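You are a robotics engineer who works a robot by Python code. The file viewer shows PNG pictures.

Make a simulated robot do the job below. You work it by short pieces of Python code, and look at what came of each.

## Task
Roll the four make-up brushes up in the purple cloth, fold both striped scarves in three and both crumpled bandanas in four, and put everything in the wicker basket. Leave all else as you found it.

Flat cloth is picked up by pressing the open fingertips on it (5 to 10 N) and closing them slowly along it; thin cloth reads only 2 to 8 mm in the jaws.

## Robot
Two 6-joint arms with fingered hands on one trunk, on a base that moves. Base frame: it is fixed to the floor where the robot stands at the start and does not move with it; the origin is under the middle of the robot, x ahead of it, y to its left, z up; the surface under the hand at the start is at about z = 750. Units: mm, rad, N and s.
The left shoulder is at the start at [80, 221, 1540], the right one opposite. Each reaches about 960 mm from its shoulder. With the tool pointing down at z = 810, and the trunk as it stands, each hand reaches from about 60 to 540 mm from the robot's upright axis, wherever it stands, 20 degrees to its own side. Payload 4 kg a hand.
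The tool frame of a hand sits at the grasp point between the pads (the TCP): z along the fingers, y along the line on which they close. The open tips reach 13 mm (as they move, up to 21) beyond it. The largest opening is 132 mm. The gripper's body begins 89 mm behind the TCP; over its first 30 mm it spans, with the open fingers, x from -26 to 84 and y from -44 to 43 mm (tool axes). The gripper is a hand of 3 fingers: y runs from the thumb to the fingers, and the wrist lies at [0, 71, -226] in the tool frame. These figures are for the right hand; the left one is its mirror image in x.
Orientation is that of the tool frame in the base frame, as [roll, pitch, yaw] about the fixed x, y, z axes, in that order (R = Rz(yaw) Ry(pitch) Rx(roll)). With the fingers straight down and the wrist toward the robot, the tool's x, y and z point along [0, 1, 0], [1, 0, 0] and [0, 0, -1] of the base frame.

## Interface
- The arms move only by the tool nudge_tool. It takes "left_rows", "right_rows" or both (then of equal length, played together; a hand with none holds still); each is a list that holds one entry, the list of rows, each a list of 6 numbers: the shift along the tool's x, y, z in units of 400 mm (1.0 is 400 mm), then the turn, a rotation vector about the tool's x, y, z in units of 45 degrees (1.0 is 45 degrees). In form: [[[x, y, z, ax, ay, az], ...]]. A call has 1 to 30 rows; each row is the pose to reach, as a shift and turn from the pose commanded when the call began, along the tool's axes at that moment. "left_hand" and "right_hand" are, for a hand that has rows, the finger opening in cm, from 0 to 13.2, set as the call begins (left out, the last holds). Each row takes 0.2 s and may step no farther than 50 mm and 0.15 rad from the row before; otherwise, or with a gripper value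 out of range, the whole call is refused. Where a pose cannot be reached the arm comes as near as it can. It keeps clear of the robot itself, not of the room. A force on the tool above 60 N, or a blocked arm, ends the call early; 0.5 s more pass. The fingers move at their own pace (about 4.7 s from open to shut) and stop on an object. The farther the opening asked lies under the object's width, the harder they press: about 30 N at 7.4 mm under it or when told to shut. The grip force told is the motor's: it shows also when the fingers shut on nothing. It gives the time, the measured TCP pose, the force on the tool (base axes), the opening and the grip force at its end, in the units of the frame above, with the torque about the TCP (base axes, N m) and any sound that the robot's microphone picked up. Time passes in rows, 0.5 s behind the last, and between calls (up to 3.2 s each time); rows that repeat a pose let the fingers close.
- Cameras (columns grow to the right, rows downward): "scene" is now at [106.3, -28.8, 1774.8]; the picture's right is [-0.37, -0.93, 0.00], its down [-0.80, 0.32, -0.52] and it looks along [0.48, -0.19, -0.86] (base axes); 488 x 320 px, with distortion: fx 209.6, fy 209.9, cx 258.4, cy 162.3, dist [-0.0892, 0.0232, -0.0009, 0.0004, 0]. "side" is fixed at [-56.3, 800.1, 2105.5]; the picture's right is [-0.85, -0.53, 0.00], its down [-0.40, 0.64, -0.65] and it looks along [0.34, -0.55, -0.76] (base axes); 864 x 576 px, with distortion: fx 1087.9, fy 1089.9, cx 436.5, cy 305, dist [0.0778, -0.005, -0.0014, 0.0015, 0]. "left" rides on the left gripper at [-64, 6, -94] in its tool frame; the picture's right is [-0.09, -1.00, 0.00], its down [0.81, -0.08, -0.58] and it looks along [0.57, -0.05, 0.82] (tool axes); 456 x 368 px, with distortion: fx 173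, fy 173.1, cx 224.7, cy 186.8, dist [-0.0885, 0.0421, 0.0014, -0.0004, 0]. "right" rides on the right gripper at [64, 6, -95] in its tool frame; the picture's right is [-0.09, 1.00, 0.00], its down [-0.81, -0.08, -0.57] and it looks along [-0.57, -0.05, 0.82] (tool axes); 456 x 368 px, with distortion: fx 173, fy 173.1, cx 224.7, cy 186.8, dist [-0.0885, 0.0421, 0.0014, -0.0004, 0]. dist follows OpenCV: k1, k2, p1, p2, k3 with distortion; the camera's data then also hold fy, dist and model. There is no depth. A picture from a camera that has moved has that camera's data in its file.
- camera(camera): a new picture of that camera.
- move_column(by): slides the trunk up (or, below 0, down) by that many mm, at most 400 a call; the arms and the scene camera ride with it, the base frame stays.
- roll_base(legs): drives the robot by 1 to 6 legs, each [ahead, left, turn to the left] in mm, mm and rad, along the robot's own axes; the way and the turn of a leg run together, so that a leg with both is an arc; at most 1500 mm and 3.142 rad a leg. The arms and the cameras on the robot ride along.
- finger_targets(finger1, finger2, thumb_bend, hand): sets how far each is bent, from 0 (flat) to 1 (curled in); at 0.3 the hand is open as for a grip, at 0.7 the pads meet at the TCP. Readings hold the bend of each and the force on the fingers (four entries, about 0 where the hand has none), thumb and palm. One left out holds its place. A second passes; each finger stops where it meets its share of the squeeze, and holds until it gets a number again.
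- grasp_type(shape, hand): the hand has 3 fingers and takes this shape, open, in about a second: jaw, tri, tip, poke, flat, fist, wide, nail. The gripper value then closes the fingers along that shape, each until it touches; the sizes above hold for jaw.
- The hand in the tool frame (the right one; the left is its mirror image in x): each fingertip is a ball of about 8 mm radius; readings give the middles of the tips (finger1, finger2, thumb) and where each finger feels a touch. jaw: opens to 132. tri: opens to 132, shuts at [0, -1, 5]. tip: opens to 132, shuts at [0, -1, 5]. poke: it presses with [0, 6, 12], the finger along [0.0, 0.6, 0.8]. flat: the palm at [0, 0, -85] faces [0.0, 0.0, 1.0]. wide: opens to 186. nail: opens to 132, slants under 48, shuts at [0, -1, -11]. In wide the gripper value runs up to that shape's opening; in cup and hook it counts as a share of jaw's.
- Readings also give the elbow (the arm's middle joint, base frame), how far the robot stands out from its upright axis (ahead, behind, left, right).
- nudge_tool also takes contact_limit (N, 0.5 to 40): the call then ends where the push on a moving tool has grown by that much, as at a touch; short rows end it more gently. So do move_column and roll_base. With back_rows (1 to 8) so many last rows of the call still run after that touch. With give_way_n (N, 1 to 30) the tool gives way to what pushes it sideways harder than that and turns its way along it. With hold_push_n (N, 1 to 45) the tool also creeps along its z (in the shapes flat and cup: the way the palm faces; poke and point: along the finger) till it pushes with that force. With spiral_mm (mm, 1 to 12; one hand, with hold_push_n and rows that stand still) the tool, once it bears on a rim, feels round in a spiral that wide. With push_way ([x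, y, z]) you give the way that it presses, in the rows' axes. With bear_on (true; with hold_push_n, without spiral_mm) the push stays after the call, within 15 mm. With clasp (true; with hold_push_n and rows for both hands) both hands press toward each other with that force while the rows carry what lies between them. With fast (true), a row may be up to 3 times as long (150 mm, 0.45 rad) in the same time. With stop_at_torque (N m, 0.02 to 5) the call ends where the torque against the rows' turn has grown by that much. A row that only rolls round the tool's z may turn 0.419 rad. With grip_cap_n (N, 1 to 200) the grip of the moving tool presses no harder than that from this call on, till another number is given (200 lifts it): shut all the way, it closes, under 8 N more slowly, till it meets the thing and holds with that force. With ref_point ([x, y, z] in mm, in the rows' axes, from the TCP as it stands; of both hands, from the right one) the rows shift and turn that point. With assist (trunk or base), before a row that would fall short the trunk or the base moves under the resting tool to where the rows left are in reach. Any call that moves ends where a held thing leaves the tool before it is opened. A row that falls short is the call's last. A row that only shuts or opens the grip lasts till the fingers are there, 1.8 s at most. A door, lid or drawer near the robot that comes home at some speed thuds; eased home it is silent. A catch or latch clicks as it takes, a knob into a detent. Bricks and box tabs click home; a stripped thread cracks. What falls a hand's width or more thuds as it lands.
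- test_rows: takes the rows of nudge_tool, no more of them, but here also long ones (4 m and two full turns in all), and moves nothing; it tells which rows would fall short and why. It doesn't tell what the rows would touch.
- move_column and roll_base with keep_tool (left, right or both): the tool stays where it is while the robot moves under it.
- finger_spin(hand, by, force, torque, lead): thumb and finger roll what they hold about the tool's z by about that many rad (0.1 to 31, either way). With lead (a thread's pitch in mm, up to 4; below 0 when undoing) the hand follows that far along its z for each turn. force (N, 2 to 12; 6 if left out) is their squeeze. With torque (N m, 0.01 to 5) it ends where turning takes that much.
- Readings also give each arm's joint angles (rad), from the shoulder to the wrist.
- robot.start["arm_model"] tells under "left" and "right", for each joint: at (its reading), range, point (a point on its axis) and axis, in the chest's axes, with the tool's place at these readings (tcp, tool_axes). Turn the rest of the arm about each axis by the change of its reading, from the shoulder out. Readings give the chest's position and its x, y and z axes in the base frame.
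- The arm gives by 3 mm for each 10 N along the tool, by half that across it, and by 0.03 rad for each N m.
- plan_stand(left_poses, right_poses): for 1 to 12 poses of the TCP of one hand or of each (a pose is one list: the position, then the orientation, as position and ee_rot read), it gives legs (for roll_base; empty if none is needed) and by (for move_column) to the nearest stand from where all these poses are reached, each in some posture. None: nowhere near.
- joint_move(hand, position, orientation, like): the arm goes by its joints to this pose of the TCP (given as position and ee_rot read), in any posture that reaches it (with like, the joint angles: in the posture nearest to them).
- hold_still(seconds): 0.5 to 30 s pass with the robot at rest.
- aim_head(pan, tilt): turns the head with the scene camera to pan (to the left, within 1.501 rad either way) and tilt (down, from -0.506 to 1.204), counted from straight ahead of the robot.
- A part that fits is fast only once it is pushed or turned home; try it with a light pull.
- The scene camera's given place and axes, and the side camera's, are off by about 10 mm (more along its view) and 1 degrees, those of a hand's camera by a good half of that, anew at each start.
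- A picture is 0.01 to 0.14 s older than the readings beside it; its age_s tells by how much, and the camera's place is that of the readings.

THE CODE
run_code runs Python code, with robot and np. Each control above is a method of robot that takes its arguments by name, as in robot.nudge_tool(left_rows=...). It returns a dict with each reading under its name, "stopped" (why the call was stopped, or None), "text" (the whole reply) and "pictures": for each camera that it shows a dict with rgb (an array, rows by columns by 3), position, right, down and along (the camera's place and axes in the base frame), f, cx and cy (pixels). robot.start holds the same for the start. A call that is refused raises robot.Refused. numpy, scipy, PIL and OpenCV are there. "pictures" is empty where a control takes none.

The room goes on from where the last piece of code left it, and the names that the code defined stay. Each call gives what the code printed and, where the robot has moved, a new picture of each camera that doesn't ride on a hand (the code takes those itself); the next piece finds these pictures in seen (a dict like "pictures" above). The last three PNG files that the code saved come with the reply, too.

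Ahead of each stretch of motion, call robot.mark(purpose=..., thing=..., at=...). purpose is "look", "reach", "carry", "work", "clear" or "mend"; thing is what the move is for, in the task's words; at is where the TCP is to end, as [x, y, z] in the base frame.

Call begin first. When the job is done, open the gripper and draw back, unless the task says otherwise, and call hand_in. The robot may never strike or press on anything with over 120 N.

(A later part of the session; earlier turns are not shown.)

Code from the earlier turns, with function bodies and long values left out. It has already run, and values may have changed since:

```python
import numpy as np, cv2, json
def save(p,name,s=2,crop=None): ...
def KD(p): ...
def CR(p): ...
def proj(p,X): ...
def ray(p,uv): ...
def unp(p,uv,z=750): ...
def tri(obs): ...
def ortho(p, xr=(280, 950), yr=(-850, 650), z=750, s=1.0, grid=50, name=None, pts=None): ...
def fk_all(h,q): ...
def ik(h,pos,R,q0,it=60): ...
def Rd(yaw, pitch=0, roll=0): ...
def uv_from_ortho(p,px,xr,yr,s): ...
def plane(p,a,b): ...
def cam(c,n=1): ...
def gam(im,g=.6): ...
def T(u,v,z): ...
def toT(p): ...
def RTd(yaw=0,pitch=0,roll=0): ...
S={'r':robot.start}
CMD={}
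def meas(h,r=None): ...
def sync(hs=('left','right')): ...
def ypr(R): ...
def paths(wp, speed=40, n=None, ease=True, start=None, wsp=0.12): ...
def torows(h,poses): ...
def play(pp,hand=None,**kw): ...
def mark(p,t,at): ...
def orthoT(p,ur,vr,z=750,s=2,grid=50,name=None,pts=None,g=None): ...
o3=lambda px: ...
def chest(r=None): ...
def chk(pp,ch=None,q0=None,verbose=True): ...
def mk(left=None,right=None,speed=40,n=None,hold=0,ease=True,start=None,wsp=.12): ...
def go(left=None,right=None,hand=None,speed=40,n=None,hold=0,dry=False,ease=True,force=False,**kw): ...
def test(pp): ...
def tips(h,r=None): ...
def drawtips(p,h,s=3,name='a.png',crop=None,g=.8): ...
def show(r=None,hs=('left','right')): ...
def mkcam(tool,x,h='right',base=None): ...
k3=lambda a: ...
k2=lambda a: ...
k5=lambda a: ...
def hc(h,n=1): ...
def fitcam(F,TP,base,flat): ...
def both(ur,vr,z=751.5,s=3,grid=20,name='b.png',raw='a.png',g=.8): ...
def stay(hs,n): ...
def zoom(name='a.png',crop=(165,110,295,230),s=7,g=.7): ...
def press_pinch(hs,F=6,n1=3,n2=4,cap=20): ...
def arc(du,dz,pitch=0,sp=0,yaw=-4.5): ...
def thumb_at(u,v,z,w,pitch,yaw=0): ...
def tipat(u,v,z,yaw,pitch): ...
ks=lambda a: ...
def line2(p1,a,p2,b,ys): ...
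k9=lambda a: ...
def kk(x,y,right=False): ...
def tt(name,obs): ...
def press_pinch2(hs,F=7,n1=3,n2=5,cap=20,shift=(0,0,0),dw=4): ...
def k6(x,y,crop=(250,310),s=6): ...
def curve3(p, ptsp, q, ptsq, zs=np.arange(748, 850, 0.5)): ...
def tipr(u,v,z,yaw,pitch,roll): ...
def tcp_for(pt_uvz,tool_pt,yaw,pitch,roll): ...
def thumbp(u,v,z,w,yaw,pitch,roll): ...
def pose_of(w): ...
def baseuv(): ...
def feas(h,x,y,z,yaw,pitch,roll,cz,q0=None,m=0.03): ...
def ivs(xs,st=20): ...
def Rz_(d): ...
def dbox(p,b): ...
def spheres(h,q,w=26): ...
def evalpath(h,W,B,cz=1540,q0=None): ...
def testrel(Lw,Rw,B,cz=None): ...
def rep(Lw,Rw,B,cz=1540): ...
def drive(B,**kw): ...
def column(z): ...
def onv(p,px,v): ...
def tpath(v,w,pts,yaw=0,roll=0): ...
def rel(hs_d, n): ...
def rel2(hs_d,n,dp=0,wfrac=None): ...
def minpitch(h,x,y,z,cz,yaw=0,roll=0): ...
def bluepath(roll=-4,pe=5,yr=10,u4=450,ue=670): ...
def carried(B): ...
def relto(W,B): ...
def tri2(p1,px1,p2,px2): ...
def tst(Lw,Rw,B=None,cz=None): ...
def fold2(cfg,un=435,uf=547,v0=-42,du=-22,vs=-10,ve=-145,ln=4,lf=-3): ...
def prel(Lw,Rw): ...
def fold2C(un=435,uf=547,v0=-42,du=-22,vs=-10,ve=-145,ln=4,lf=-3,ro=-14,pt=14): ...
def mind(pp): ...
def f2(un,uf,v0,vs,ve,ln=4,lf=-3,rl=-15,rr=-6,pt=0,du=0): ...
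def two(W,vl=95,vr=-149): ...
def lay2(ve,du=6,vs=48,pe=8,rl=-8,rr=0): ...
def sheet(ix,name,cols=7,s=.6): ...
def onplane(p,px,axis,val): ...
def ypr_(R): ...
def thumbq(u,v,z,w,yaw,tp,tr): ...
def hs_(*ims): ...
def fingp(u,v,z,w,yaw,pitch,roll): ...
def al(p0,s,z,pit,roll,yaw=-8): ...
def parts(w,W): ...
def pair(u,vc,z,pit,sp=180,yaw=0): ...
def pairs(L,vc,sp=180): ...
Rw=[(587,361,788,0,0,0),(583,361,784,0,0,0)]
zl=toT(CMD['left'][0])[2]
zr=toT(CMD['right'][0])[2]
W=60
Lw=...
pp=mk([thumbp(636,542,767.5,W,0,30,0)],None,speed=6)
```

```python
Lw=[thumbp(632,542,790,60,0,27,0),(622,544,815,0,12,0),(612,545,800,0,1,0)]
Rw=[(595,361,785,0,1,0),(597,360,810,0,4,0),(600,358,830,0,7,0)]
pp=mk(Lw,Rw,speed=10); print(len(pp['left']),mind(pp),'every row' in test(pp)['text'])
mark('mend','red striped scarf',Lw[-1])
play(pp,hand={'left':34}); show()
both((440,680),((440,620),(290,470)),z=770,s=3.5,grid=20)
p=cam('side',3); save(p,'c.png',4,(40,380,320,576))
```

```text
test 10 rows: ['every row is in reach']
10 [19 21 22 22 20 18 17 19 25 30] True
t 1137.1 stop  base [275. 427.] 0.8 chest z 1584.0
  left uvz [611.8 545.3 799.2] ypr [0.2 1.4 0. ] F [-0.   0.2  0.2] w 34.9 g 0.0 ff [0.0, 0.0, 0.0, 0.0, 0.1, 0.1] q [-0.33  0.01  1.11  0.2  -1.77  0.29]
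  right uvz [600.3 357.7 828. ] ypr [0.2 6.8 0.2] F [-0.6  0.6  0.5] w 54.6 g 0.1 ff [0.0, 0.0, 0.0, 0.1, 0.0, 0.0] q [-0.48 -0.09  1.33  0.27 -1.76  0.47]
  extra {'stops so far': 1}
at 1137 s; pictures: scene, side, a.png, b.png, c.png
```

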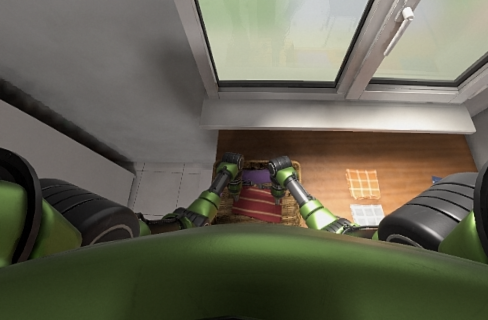

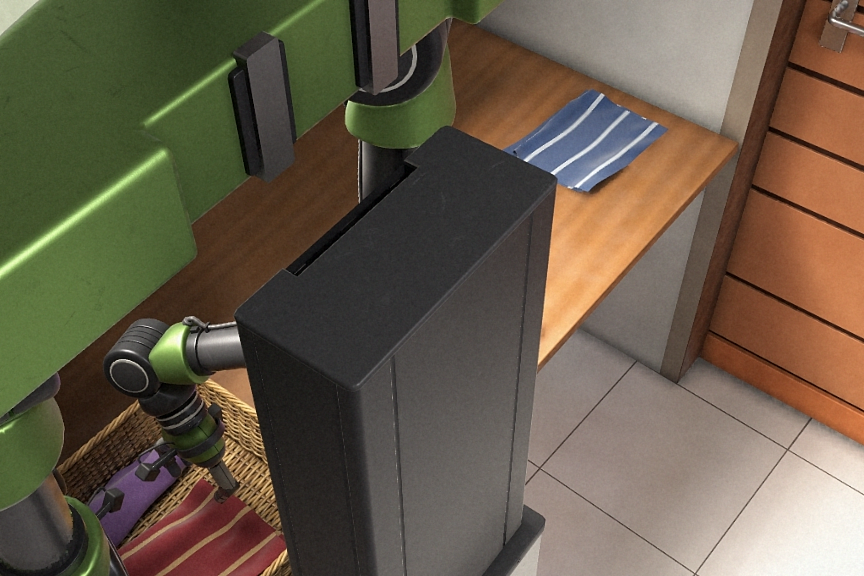

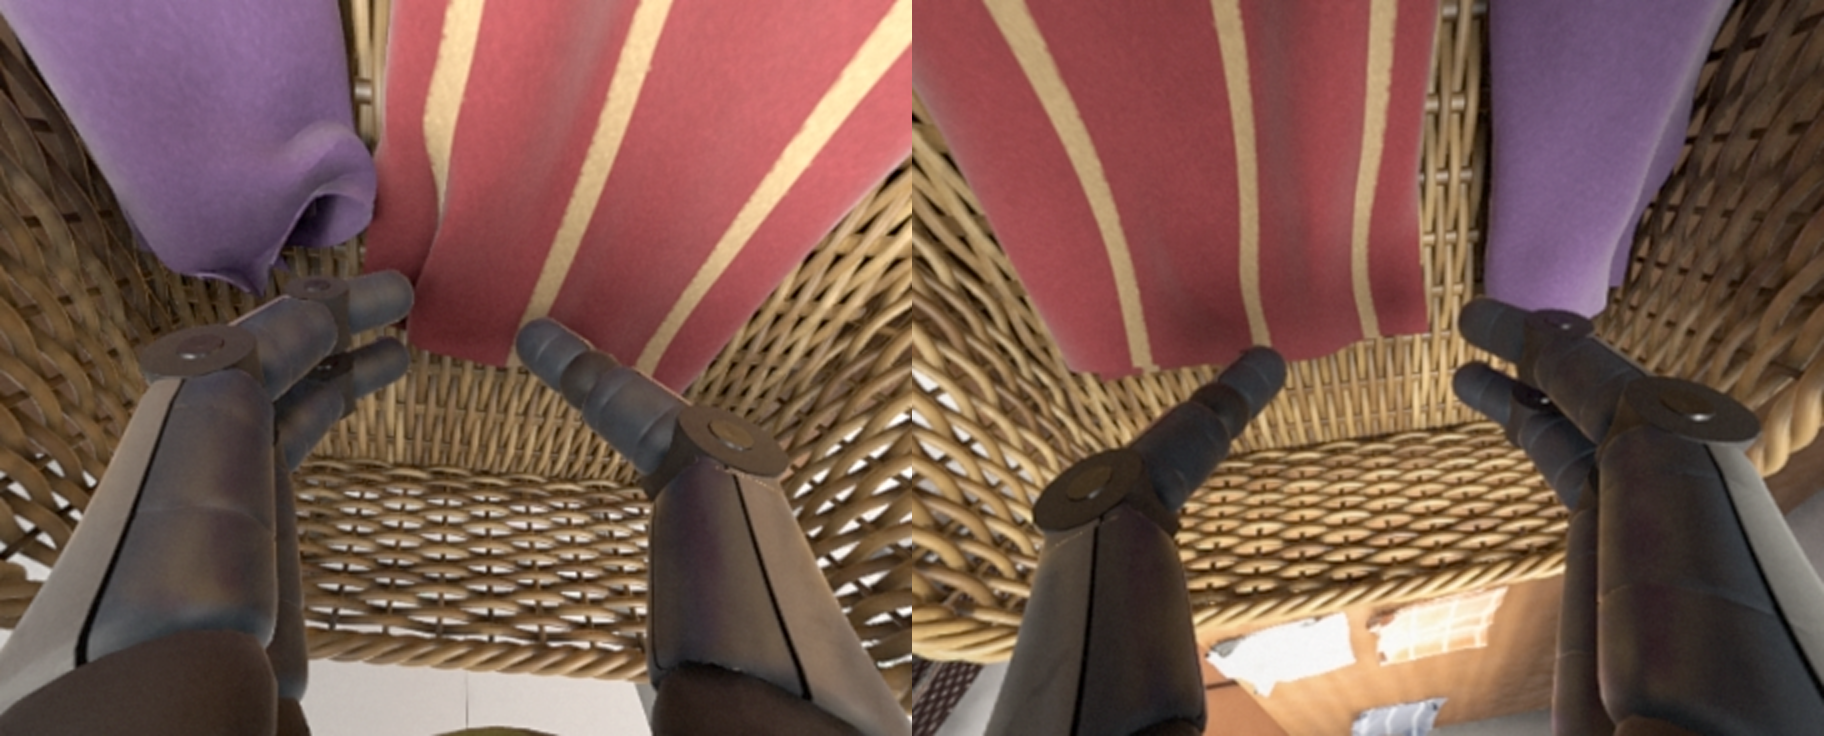

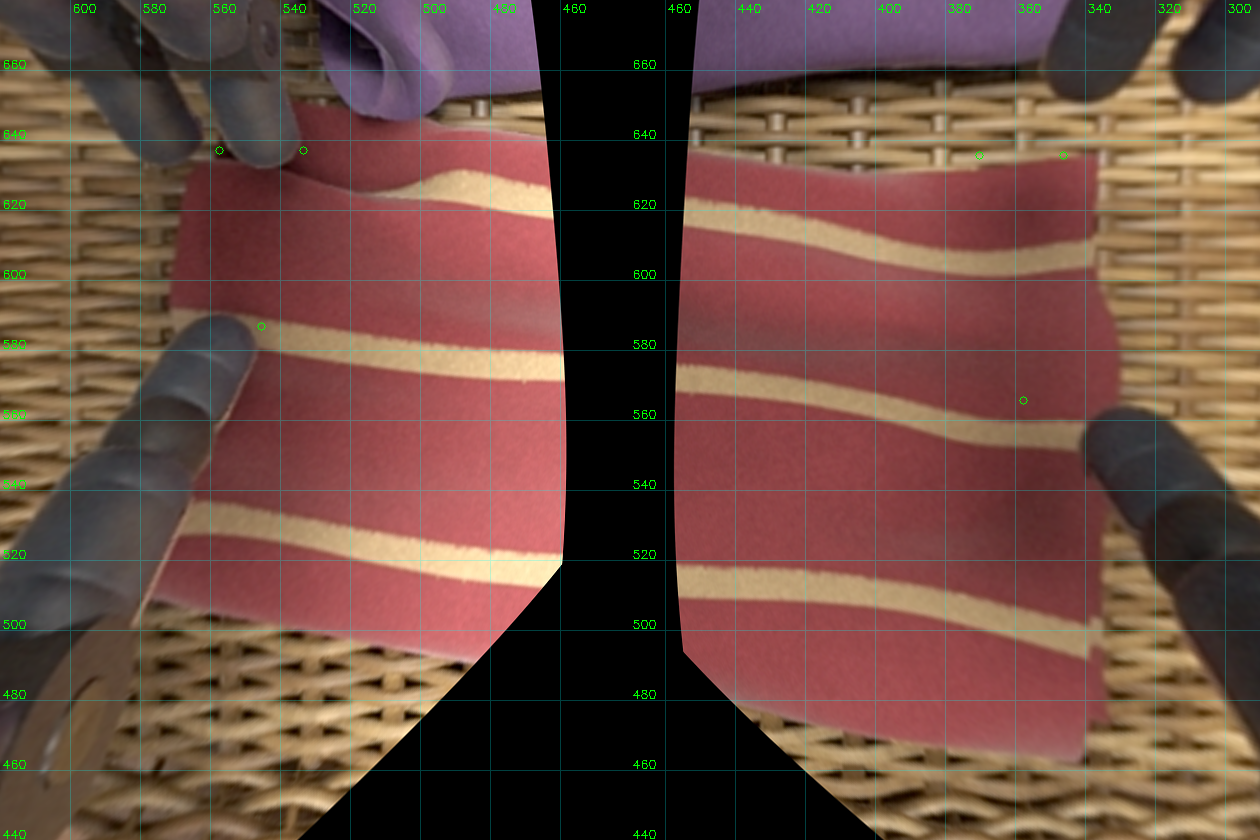

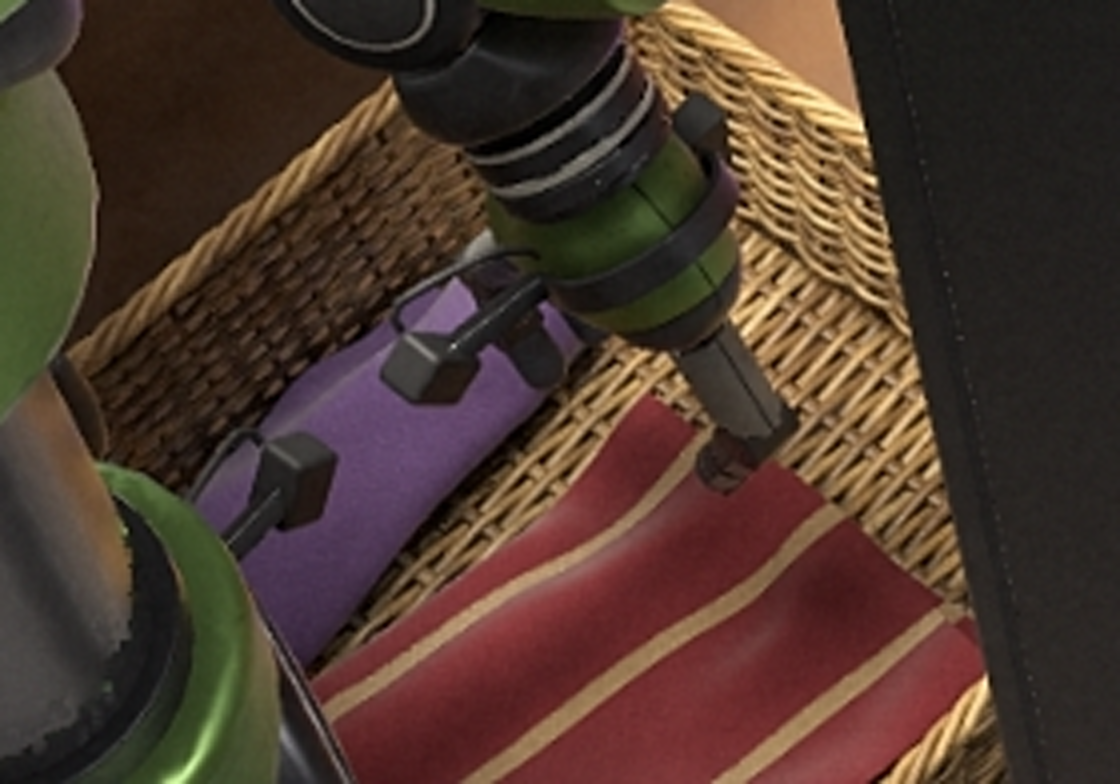

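```python
Lw=[(592,548,803,0,0.5,0),(586.5,549,792,0,0,0),(586.5,549,777,0,0,0)]
pp=mk(Lw,None,n=12)
mark('mend','red striped scarf',(573.5,549,774))
play(pp,hand={'left':96})
play(stay(['left'],4),hold_push_n=6); show(hs=['left']); print(np.round(toT(tips('left')),1))
p_,R_=CMD['left']; CMD['left']=(p_+R_[:,2]*0.3*max(0,S['r']['left_contact_force'][2]),R_)
zl=toT(CMD['left'][0])[2]
pp=mk([(573.5,549,zl,0,0,0)],None,n=5,ease=False)
play(pp,hand={'left':122},hold_push_n=5); show(hs=['left'])
both((440,680),((440,620),(290,470)),z=770,s=3.5,grid=20)
```

```text
t 1141.2 stop  base [275. 427.] 0.8 chest z 1584.1
  left uvz [586.8 548.7 772.8] ypr [0.2 0.3 0. ] F [-0.2 -0.2  5. ] w 95.5 g 0.1 ff [0.0, 0.0, 0.1, 0.0, 0.0, 0.0] q [-0.34  0.01  1.02  0.21 -1.69  0.28]
  extra {'left_mean force': [-0.67, -0.39, 1.42], 'right_mean force': [-0.52, 0.71, 0.34], 'stops so far': 1}
[[643.  537.1 767.8]
 [642.8 560.3 768.5]
 [529.7 548.  768.6]]
t 1142.9 stop  base [275. 427.] 0.8 chest z 1583.9
  left uvz [574.1 548.7 773.7] ypr [-0.3 -0.2 -0.1] F [-0.1 -1.1 10.5] w 107.9 g 3.0 ff [2.7, 1.3, 0.0, 0.1, 0.0, 0.0] q [-0.35 -0.02  1.05  0.21 -1.7   0.28]
  extra {'left_touch': [[-11.5, 62.5, 15.1], [12.8, 59.0, 15.1], None], 'stops so far': 1}
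at 1143 s; pictures: scene, side, a.png, b.png
```

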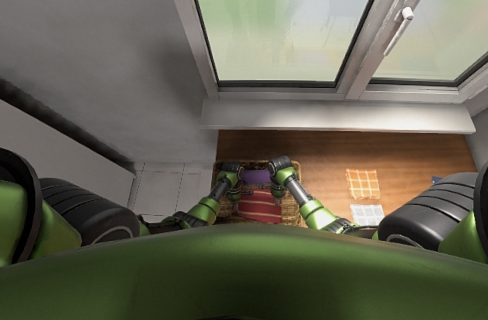

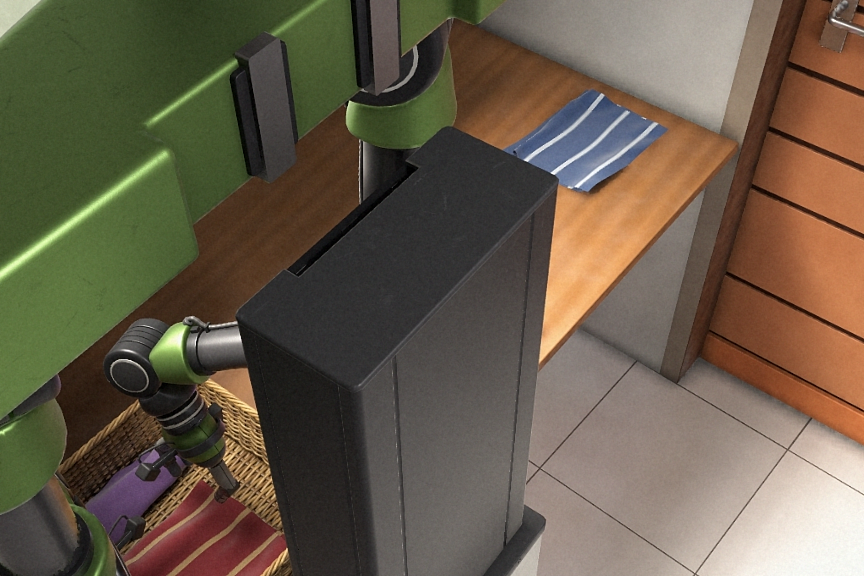

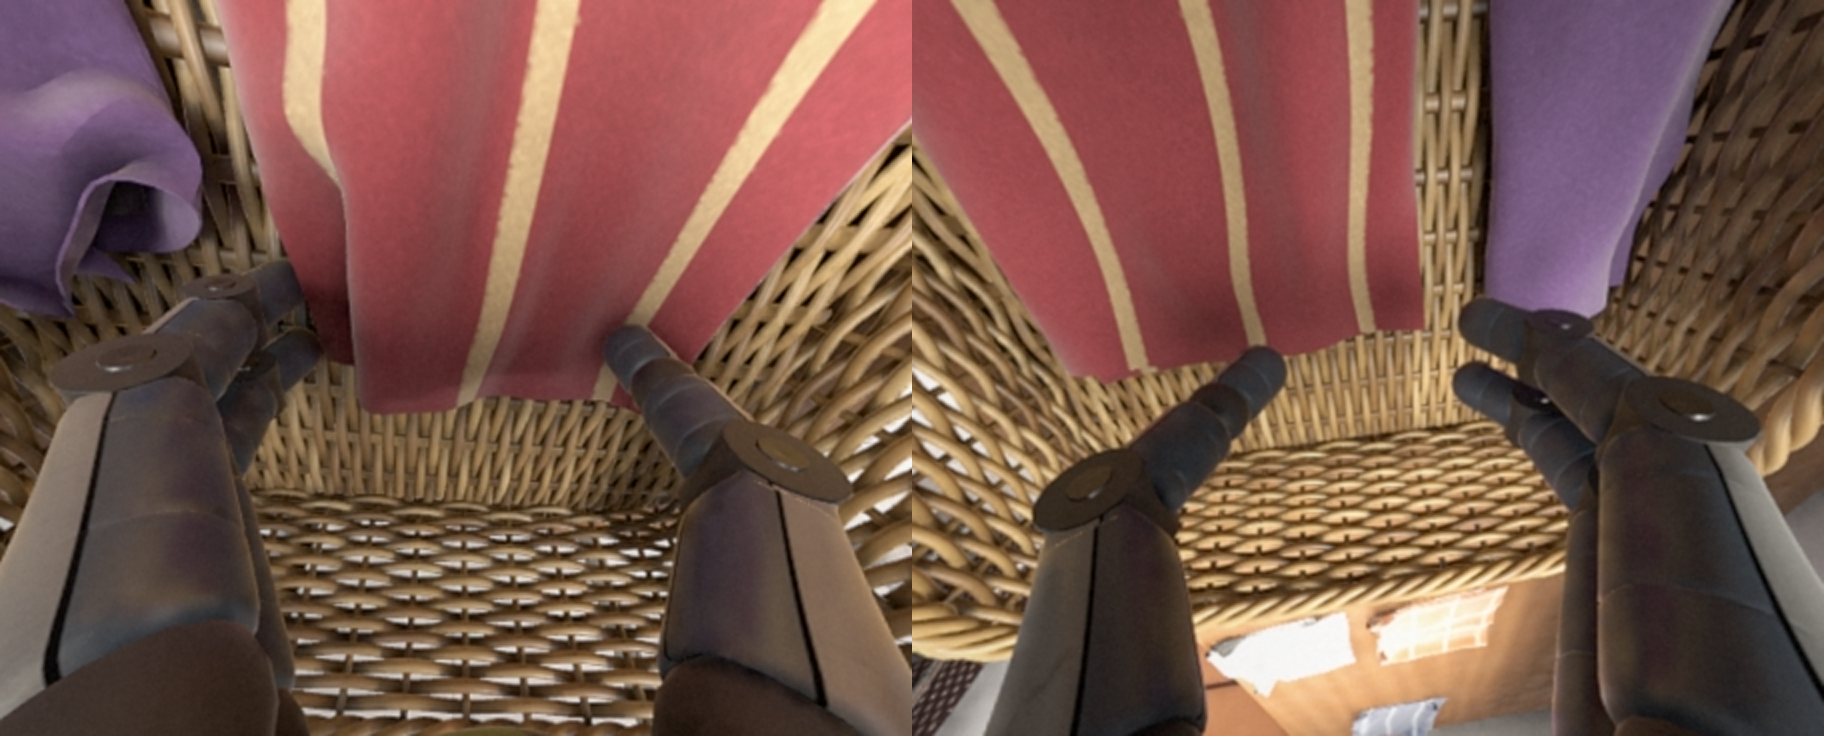

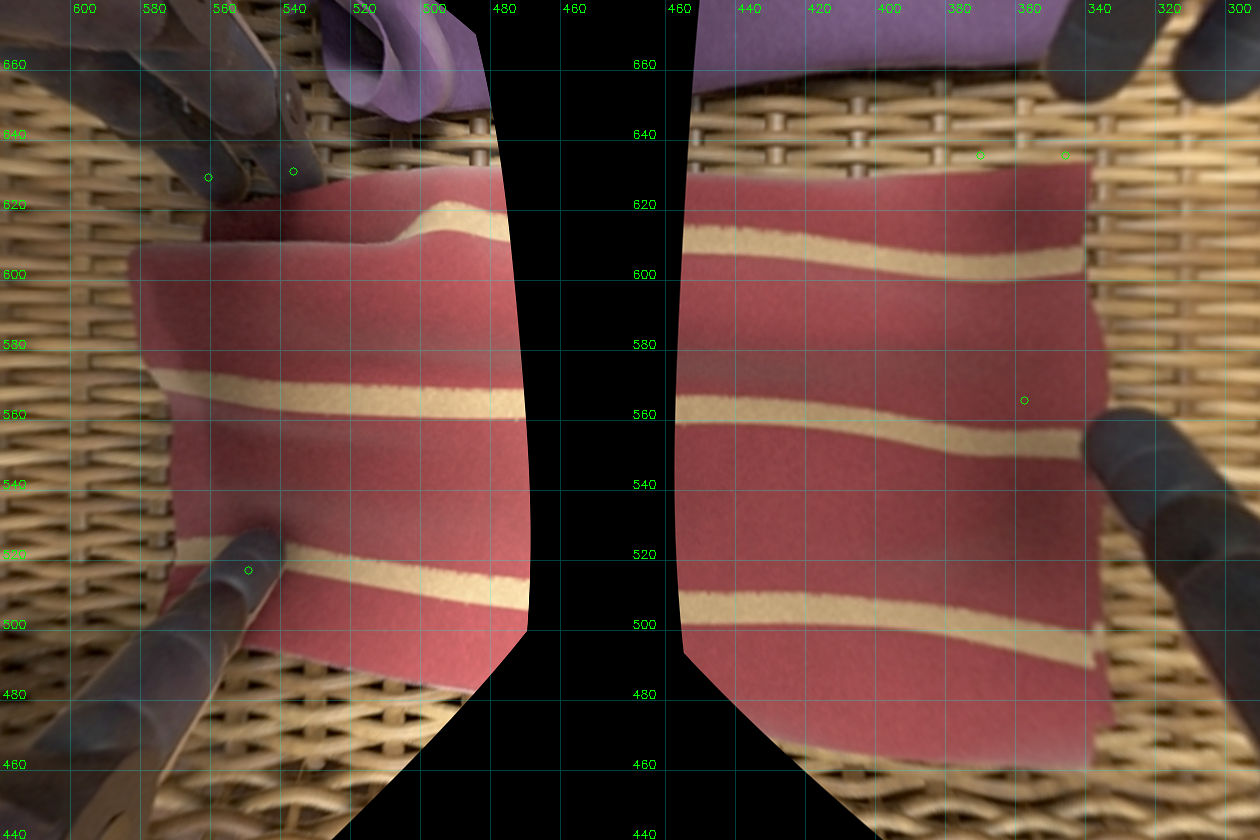

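```python
W=40
Lw=[fingp(634,549,790,80,0,-3,0),fingp(634,549,795,50,0,-14,0),fingp(628,547,785,W,0,-24,0),fingp(619,546,772,W,0,-24,0)]
pp=mk(Lw,None,n=13); pp['right']=[CMD['right']]*len(pp['left']); ok='every row' in test(pp)['text']; print(mind(pp),ok,tst(Lw+[fingp(647,552,768,W,0,-24,0)],None,None,1584))
for w in Lw: print(np.round(w),parts(w,W))
print(parts(fingp(647,552,768,W,0,-24,0),W))
```

```text
test 13 rows: ['left hand would fall short: row 11, 12, 13 (row 11: the arm is stretched; short by 4.0 mm and 0.035 rad; no clear posture reaches the last pose from here; it does with the base 200.0 mm ahead and 0.0 to the left; it does with the tool turned by [-0.052, -0.524, 0.0] rad about the base axes; with assist the robot looks for a place from which the rows are in reach)']
[41 33 31 31 33 35 38 41 44 47 51 51 52] False ['left hand would fall short: row 3, 4, 5 (row 3: the arm is stretched; short by 4.0 mm and 0.052 rad; the last pose is in reach with the trunk moved by']
[586. 549. 797.   0.  -3.   0.] {'f1': array([614., 561., 791.]), 'f2': array([614., 537., 791.]), 'dj': array([635., 549., 815.]), 'kn': array([656., 549., 840.]), 'tk': array([524., 549., 846.])}
[603. 549. 808.   0. -14.   0.] {'f1': array([629., 561., 796.]), 'f2': array([629., 537., 796.]), 'dj': array([654., 549., 815.]), 'kn': array([680., 549., 836.]), 'tk': array([552., 549., 868.])}
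[604. 547. 801.   0. -24.   0.] {'f1': array([628., 559., 785.]), 'f2': array([628., 535., 785.]), 'dj': array([656., 547., 800.]), 'kn': array([685., 547., 815.]), 'tk': array([564., 547., 869.])}
[595. 546. 788.   0. -24.   0.] {'f1': array([619., 558., 772.]), 'f2': array([619., 534., 772.]), 'dj': array([647., 546., 787.]), 'kn': array([676., 546., 802.]), 'tk': array([555., 546., 856.])}
{'f1': array([647., 564., 768.]), 'f2': array([647., 540., 768.]), 'dj': array([675., 552., 783.]), 'kn': array([704., 552., 798.]), 'tk': array([583., 552., 852.])}
at 1143 s; pictures: scene, side
```

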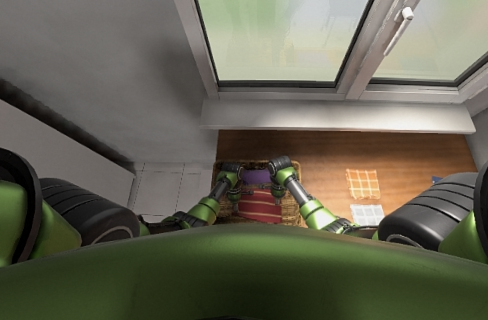

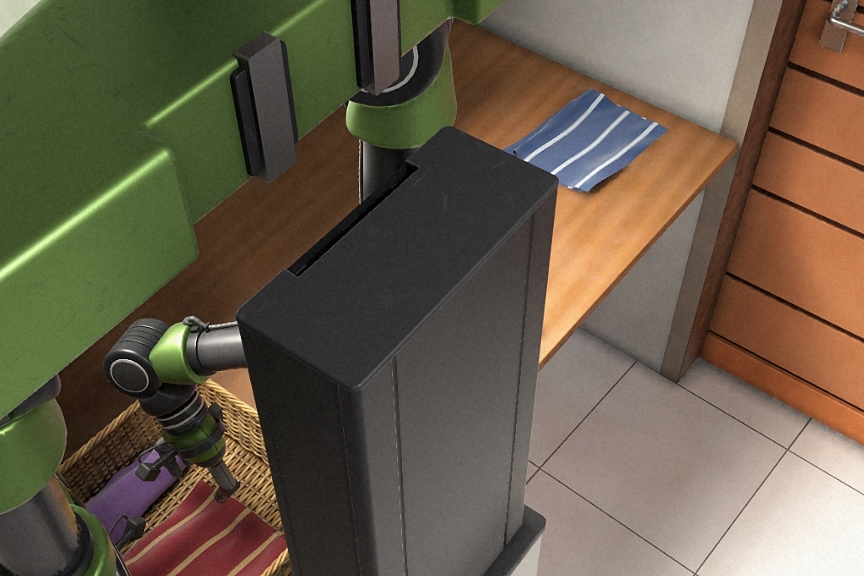

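```python
W=100
Lw=[fingp(634,548,784,W,0,-3,0),fingp(627,545,786,W,0,-8,0),fingp(619,544,774,W,0,-9,0)]
pp=mk(Lw,None,n=7); pp['right']=[CMD['right']]*len(pp['left']); ok='every row' in test(pp)['text']; t2=tst(Lw+[fingp(647,549,767,W,0,-9,0)],None,None,1584); print(mind(pp),ok,t2)
assert ok and 'every' in t2[0]
mark('mend','red striped scarf',fingp(647,549,768,W,0,-9,0))
play({'left':pp['left']},hand={'left':W})
play(mk([fingp(619,544,765,W,0,-9,0)],None,n=4,ease=False),contact_limit=3); show(hs=['left']); print(np.round(toT(tips('left')),1))
both((440,680),((440,620),(290,470)),z=770,s=3.5,grid=20)
```

```text
test 7 rows: ['every row is in reach']
[42 35 32 29 28 31 34] True ['every row is in reach']
STOPPED stopped in row 5 (left hand): the held thing left the tool; the commanded pose is now the measured one
STOPPED stopped in row 4 (left hand): the force on the tool changed by as much as was asked; the commanded pose now lies on the row's line, as far along as the tool got
t 1146.0 stop stopped in row 4 (left hand): the force on the tool changed by as much as was asked; the commanded pose now li base [275. 427.] 0.8 chest z 1583.9
  left uvz [564.6 544.6 782.4] ypr [ 0.1 -8.1  0.3] F [-0.4 -0.3 -0.1] w 100.2 g 0.1 ff [0.0, 0.0, 0.0, 0.1, 0.0, 0.1] q [-0.34  0.05  0.96  0.25 -1.81  0.29]
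  extra {'stops so far': 1}
[[621.4 532.7 769.6]
 [620.9 557.2 770. ]
 [504.9 544.7 787.4]]
at 1146 s; pictures: scene, side, a.png, b.png
```

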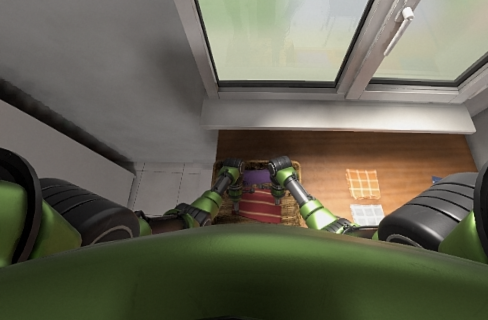

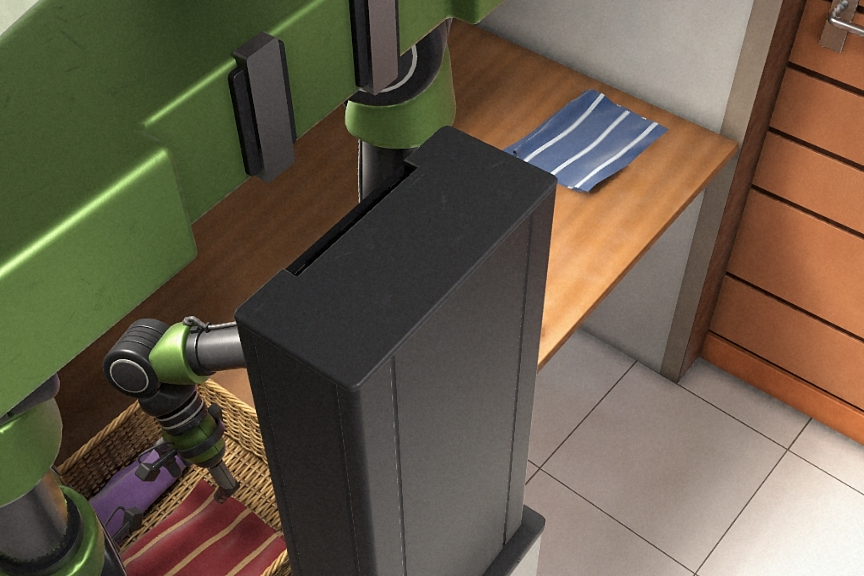

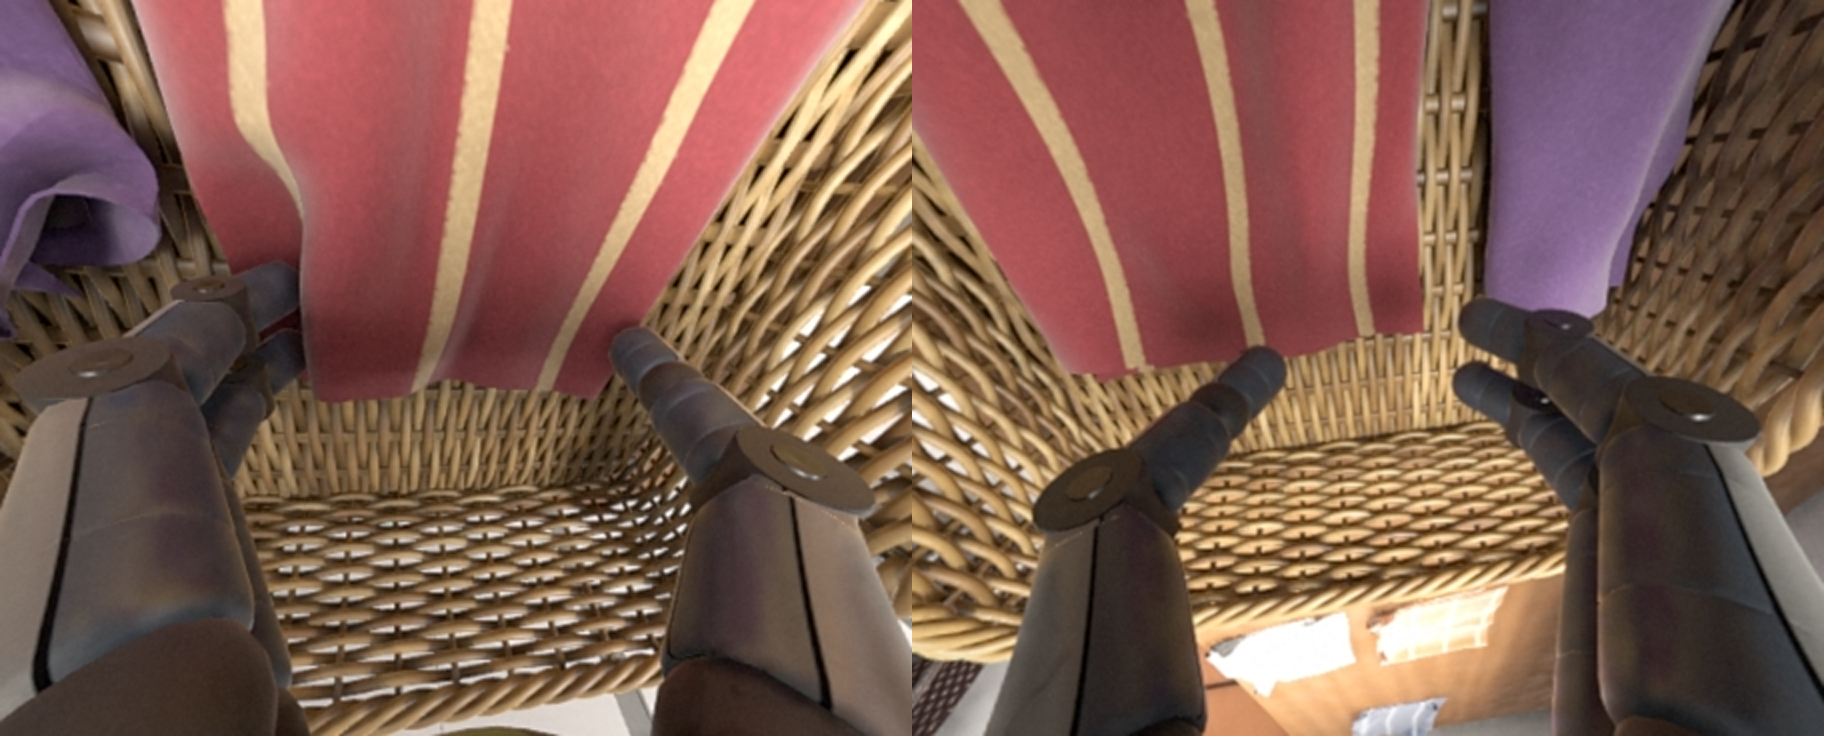

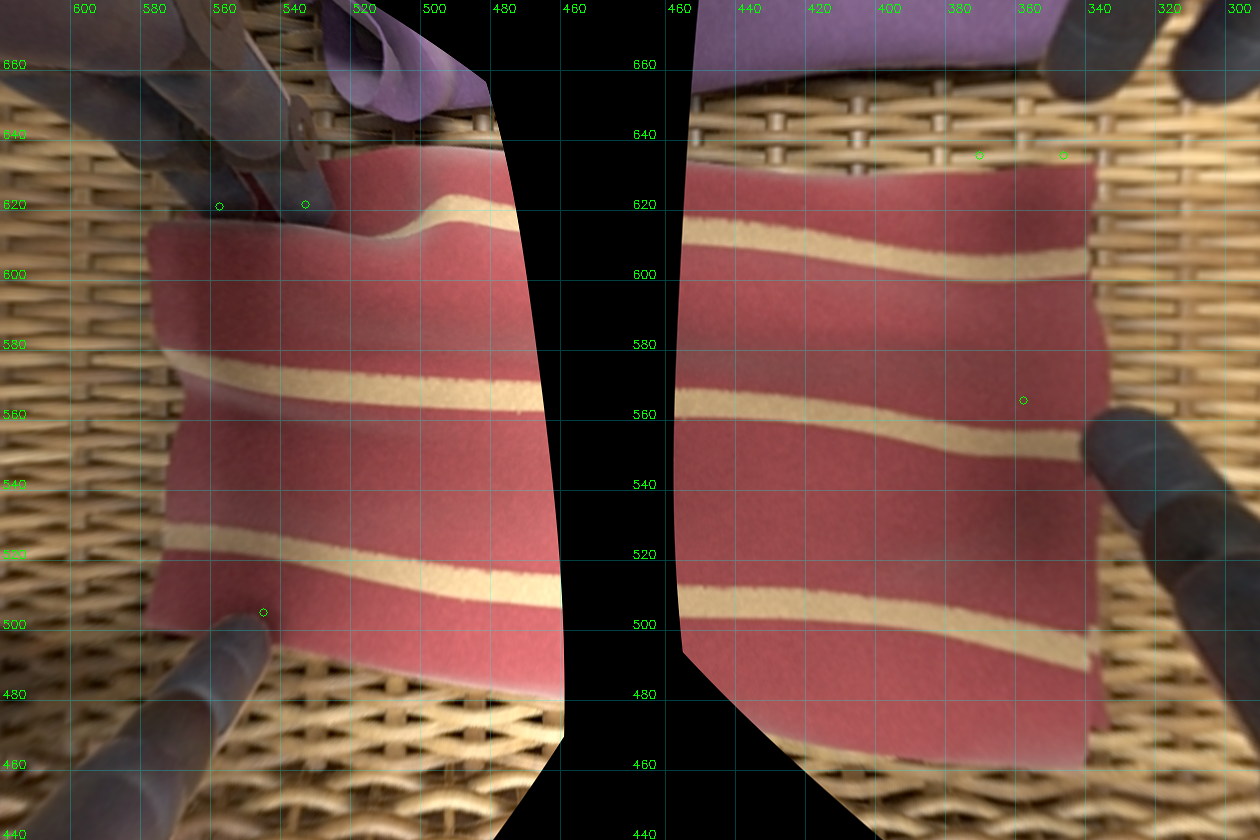

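```python
show()
both(None,None)
```

```text
t 1146.0 stop stopped in row 4 (left hand): the force on the tool changed by as much as was asked; the commanded pose now li base [275. 427.] 0.8 chest z 1583.9
  left uvz [564.6 544.6 782.4] ypr [ 0.1 -8.1  0.3] F [-0.4 -0.3 -0.1] w 100.2 g 0.1 ff [0.0, 0.0, 0.0, 0.1, 0.0, 0.1] q [-0.34  0.05  0.96  0.25 -1.81  0.29]
  right uvz [600.3 357.7 828. ] ypr [0.2 6.8 0.2] F [-0.5  0.4  0.2] w 54.6 g 0.0 ff [0.0, 0.0, 0.1, 0.0, 0.0, 0.0] q [-0.48 -0.09  1.33  0.27 -1.76  0.47]
  extra {'stops so far': 1}
at 1146 s; pictures: a.png
```

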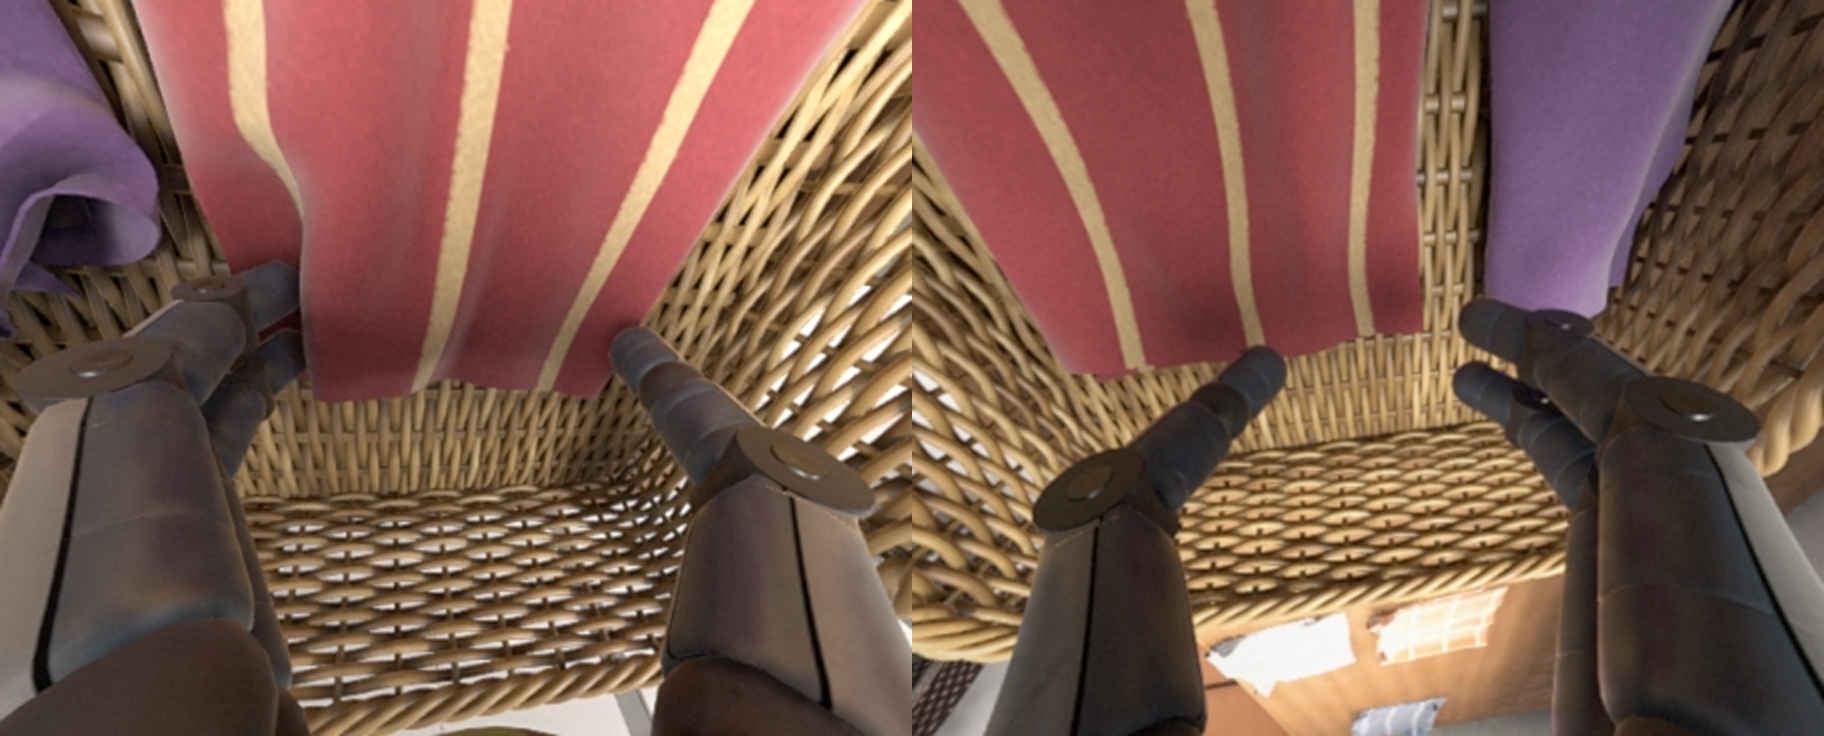

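```python
mark('mend','red striped scarf',(590,549,781))
w0=fingp(621,545,767.5,100,0,-9,0); w1=fingp(646,548,767.5,100,0,-9,0)
print(np.round(w0,1),np.round(w1,1))
pp=mk([w0],None,n=2)
r=play(pp); show(hs=['left'])
pp=mk([w1],None,n=6)
r=play(pp); show(hs=['left']); print(toT(tips('left')).round(1))
both((440,740),((480,640),(300,460)),z=765,s=3)
```

```text
[563.9 545.  781.2   0.   -9.    0. ] [588.9 548.  781.2   0.   -9.    0. ]
t 1146.8 stop  base [275. 427.] 0.8 chest z 1584.0
  left uvz [564.5 544.5 782.5] ypr [ 0.2 -8.7 -0.1] F [0.3 0.  4.8] w 100.8 g 0.1 ff [0.0, 0.0, 0.1, 0.0, 0.1, 0.1] q [-0.33  0.05  0.95  0.25 -1.82  0.28]
  extra {'stops so far': 1}
t 1148.6 stop  base [275. 427.] 0.8 chest z 1584.0
  left uvz [589.6 547.2 782.2] ypr [ 0.1 -8.7 -0.1] F [-1.3 -0.4  4.3] w 101.4 g 0.0 ff [0.0, 0.0, 0.0, 0.0, 0.0, 0.0] q [-0.3   0.13  0.85  0.22 -1.8   0.25]
  extra {'stops so far': 1}
[[645.8 535.3 767.2]
 [645.7 558.6 767.8]
 [530.  547.3 787.8]]
at 1149 s; pictures: scene, side, a.png, b.png
```

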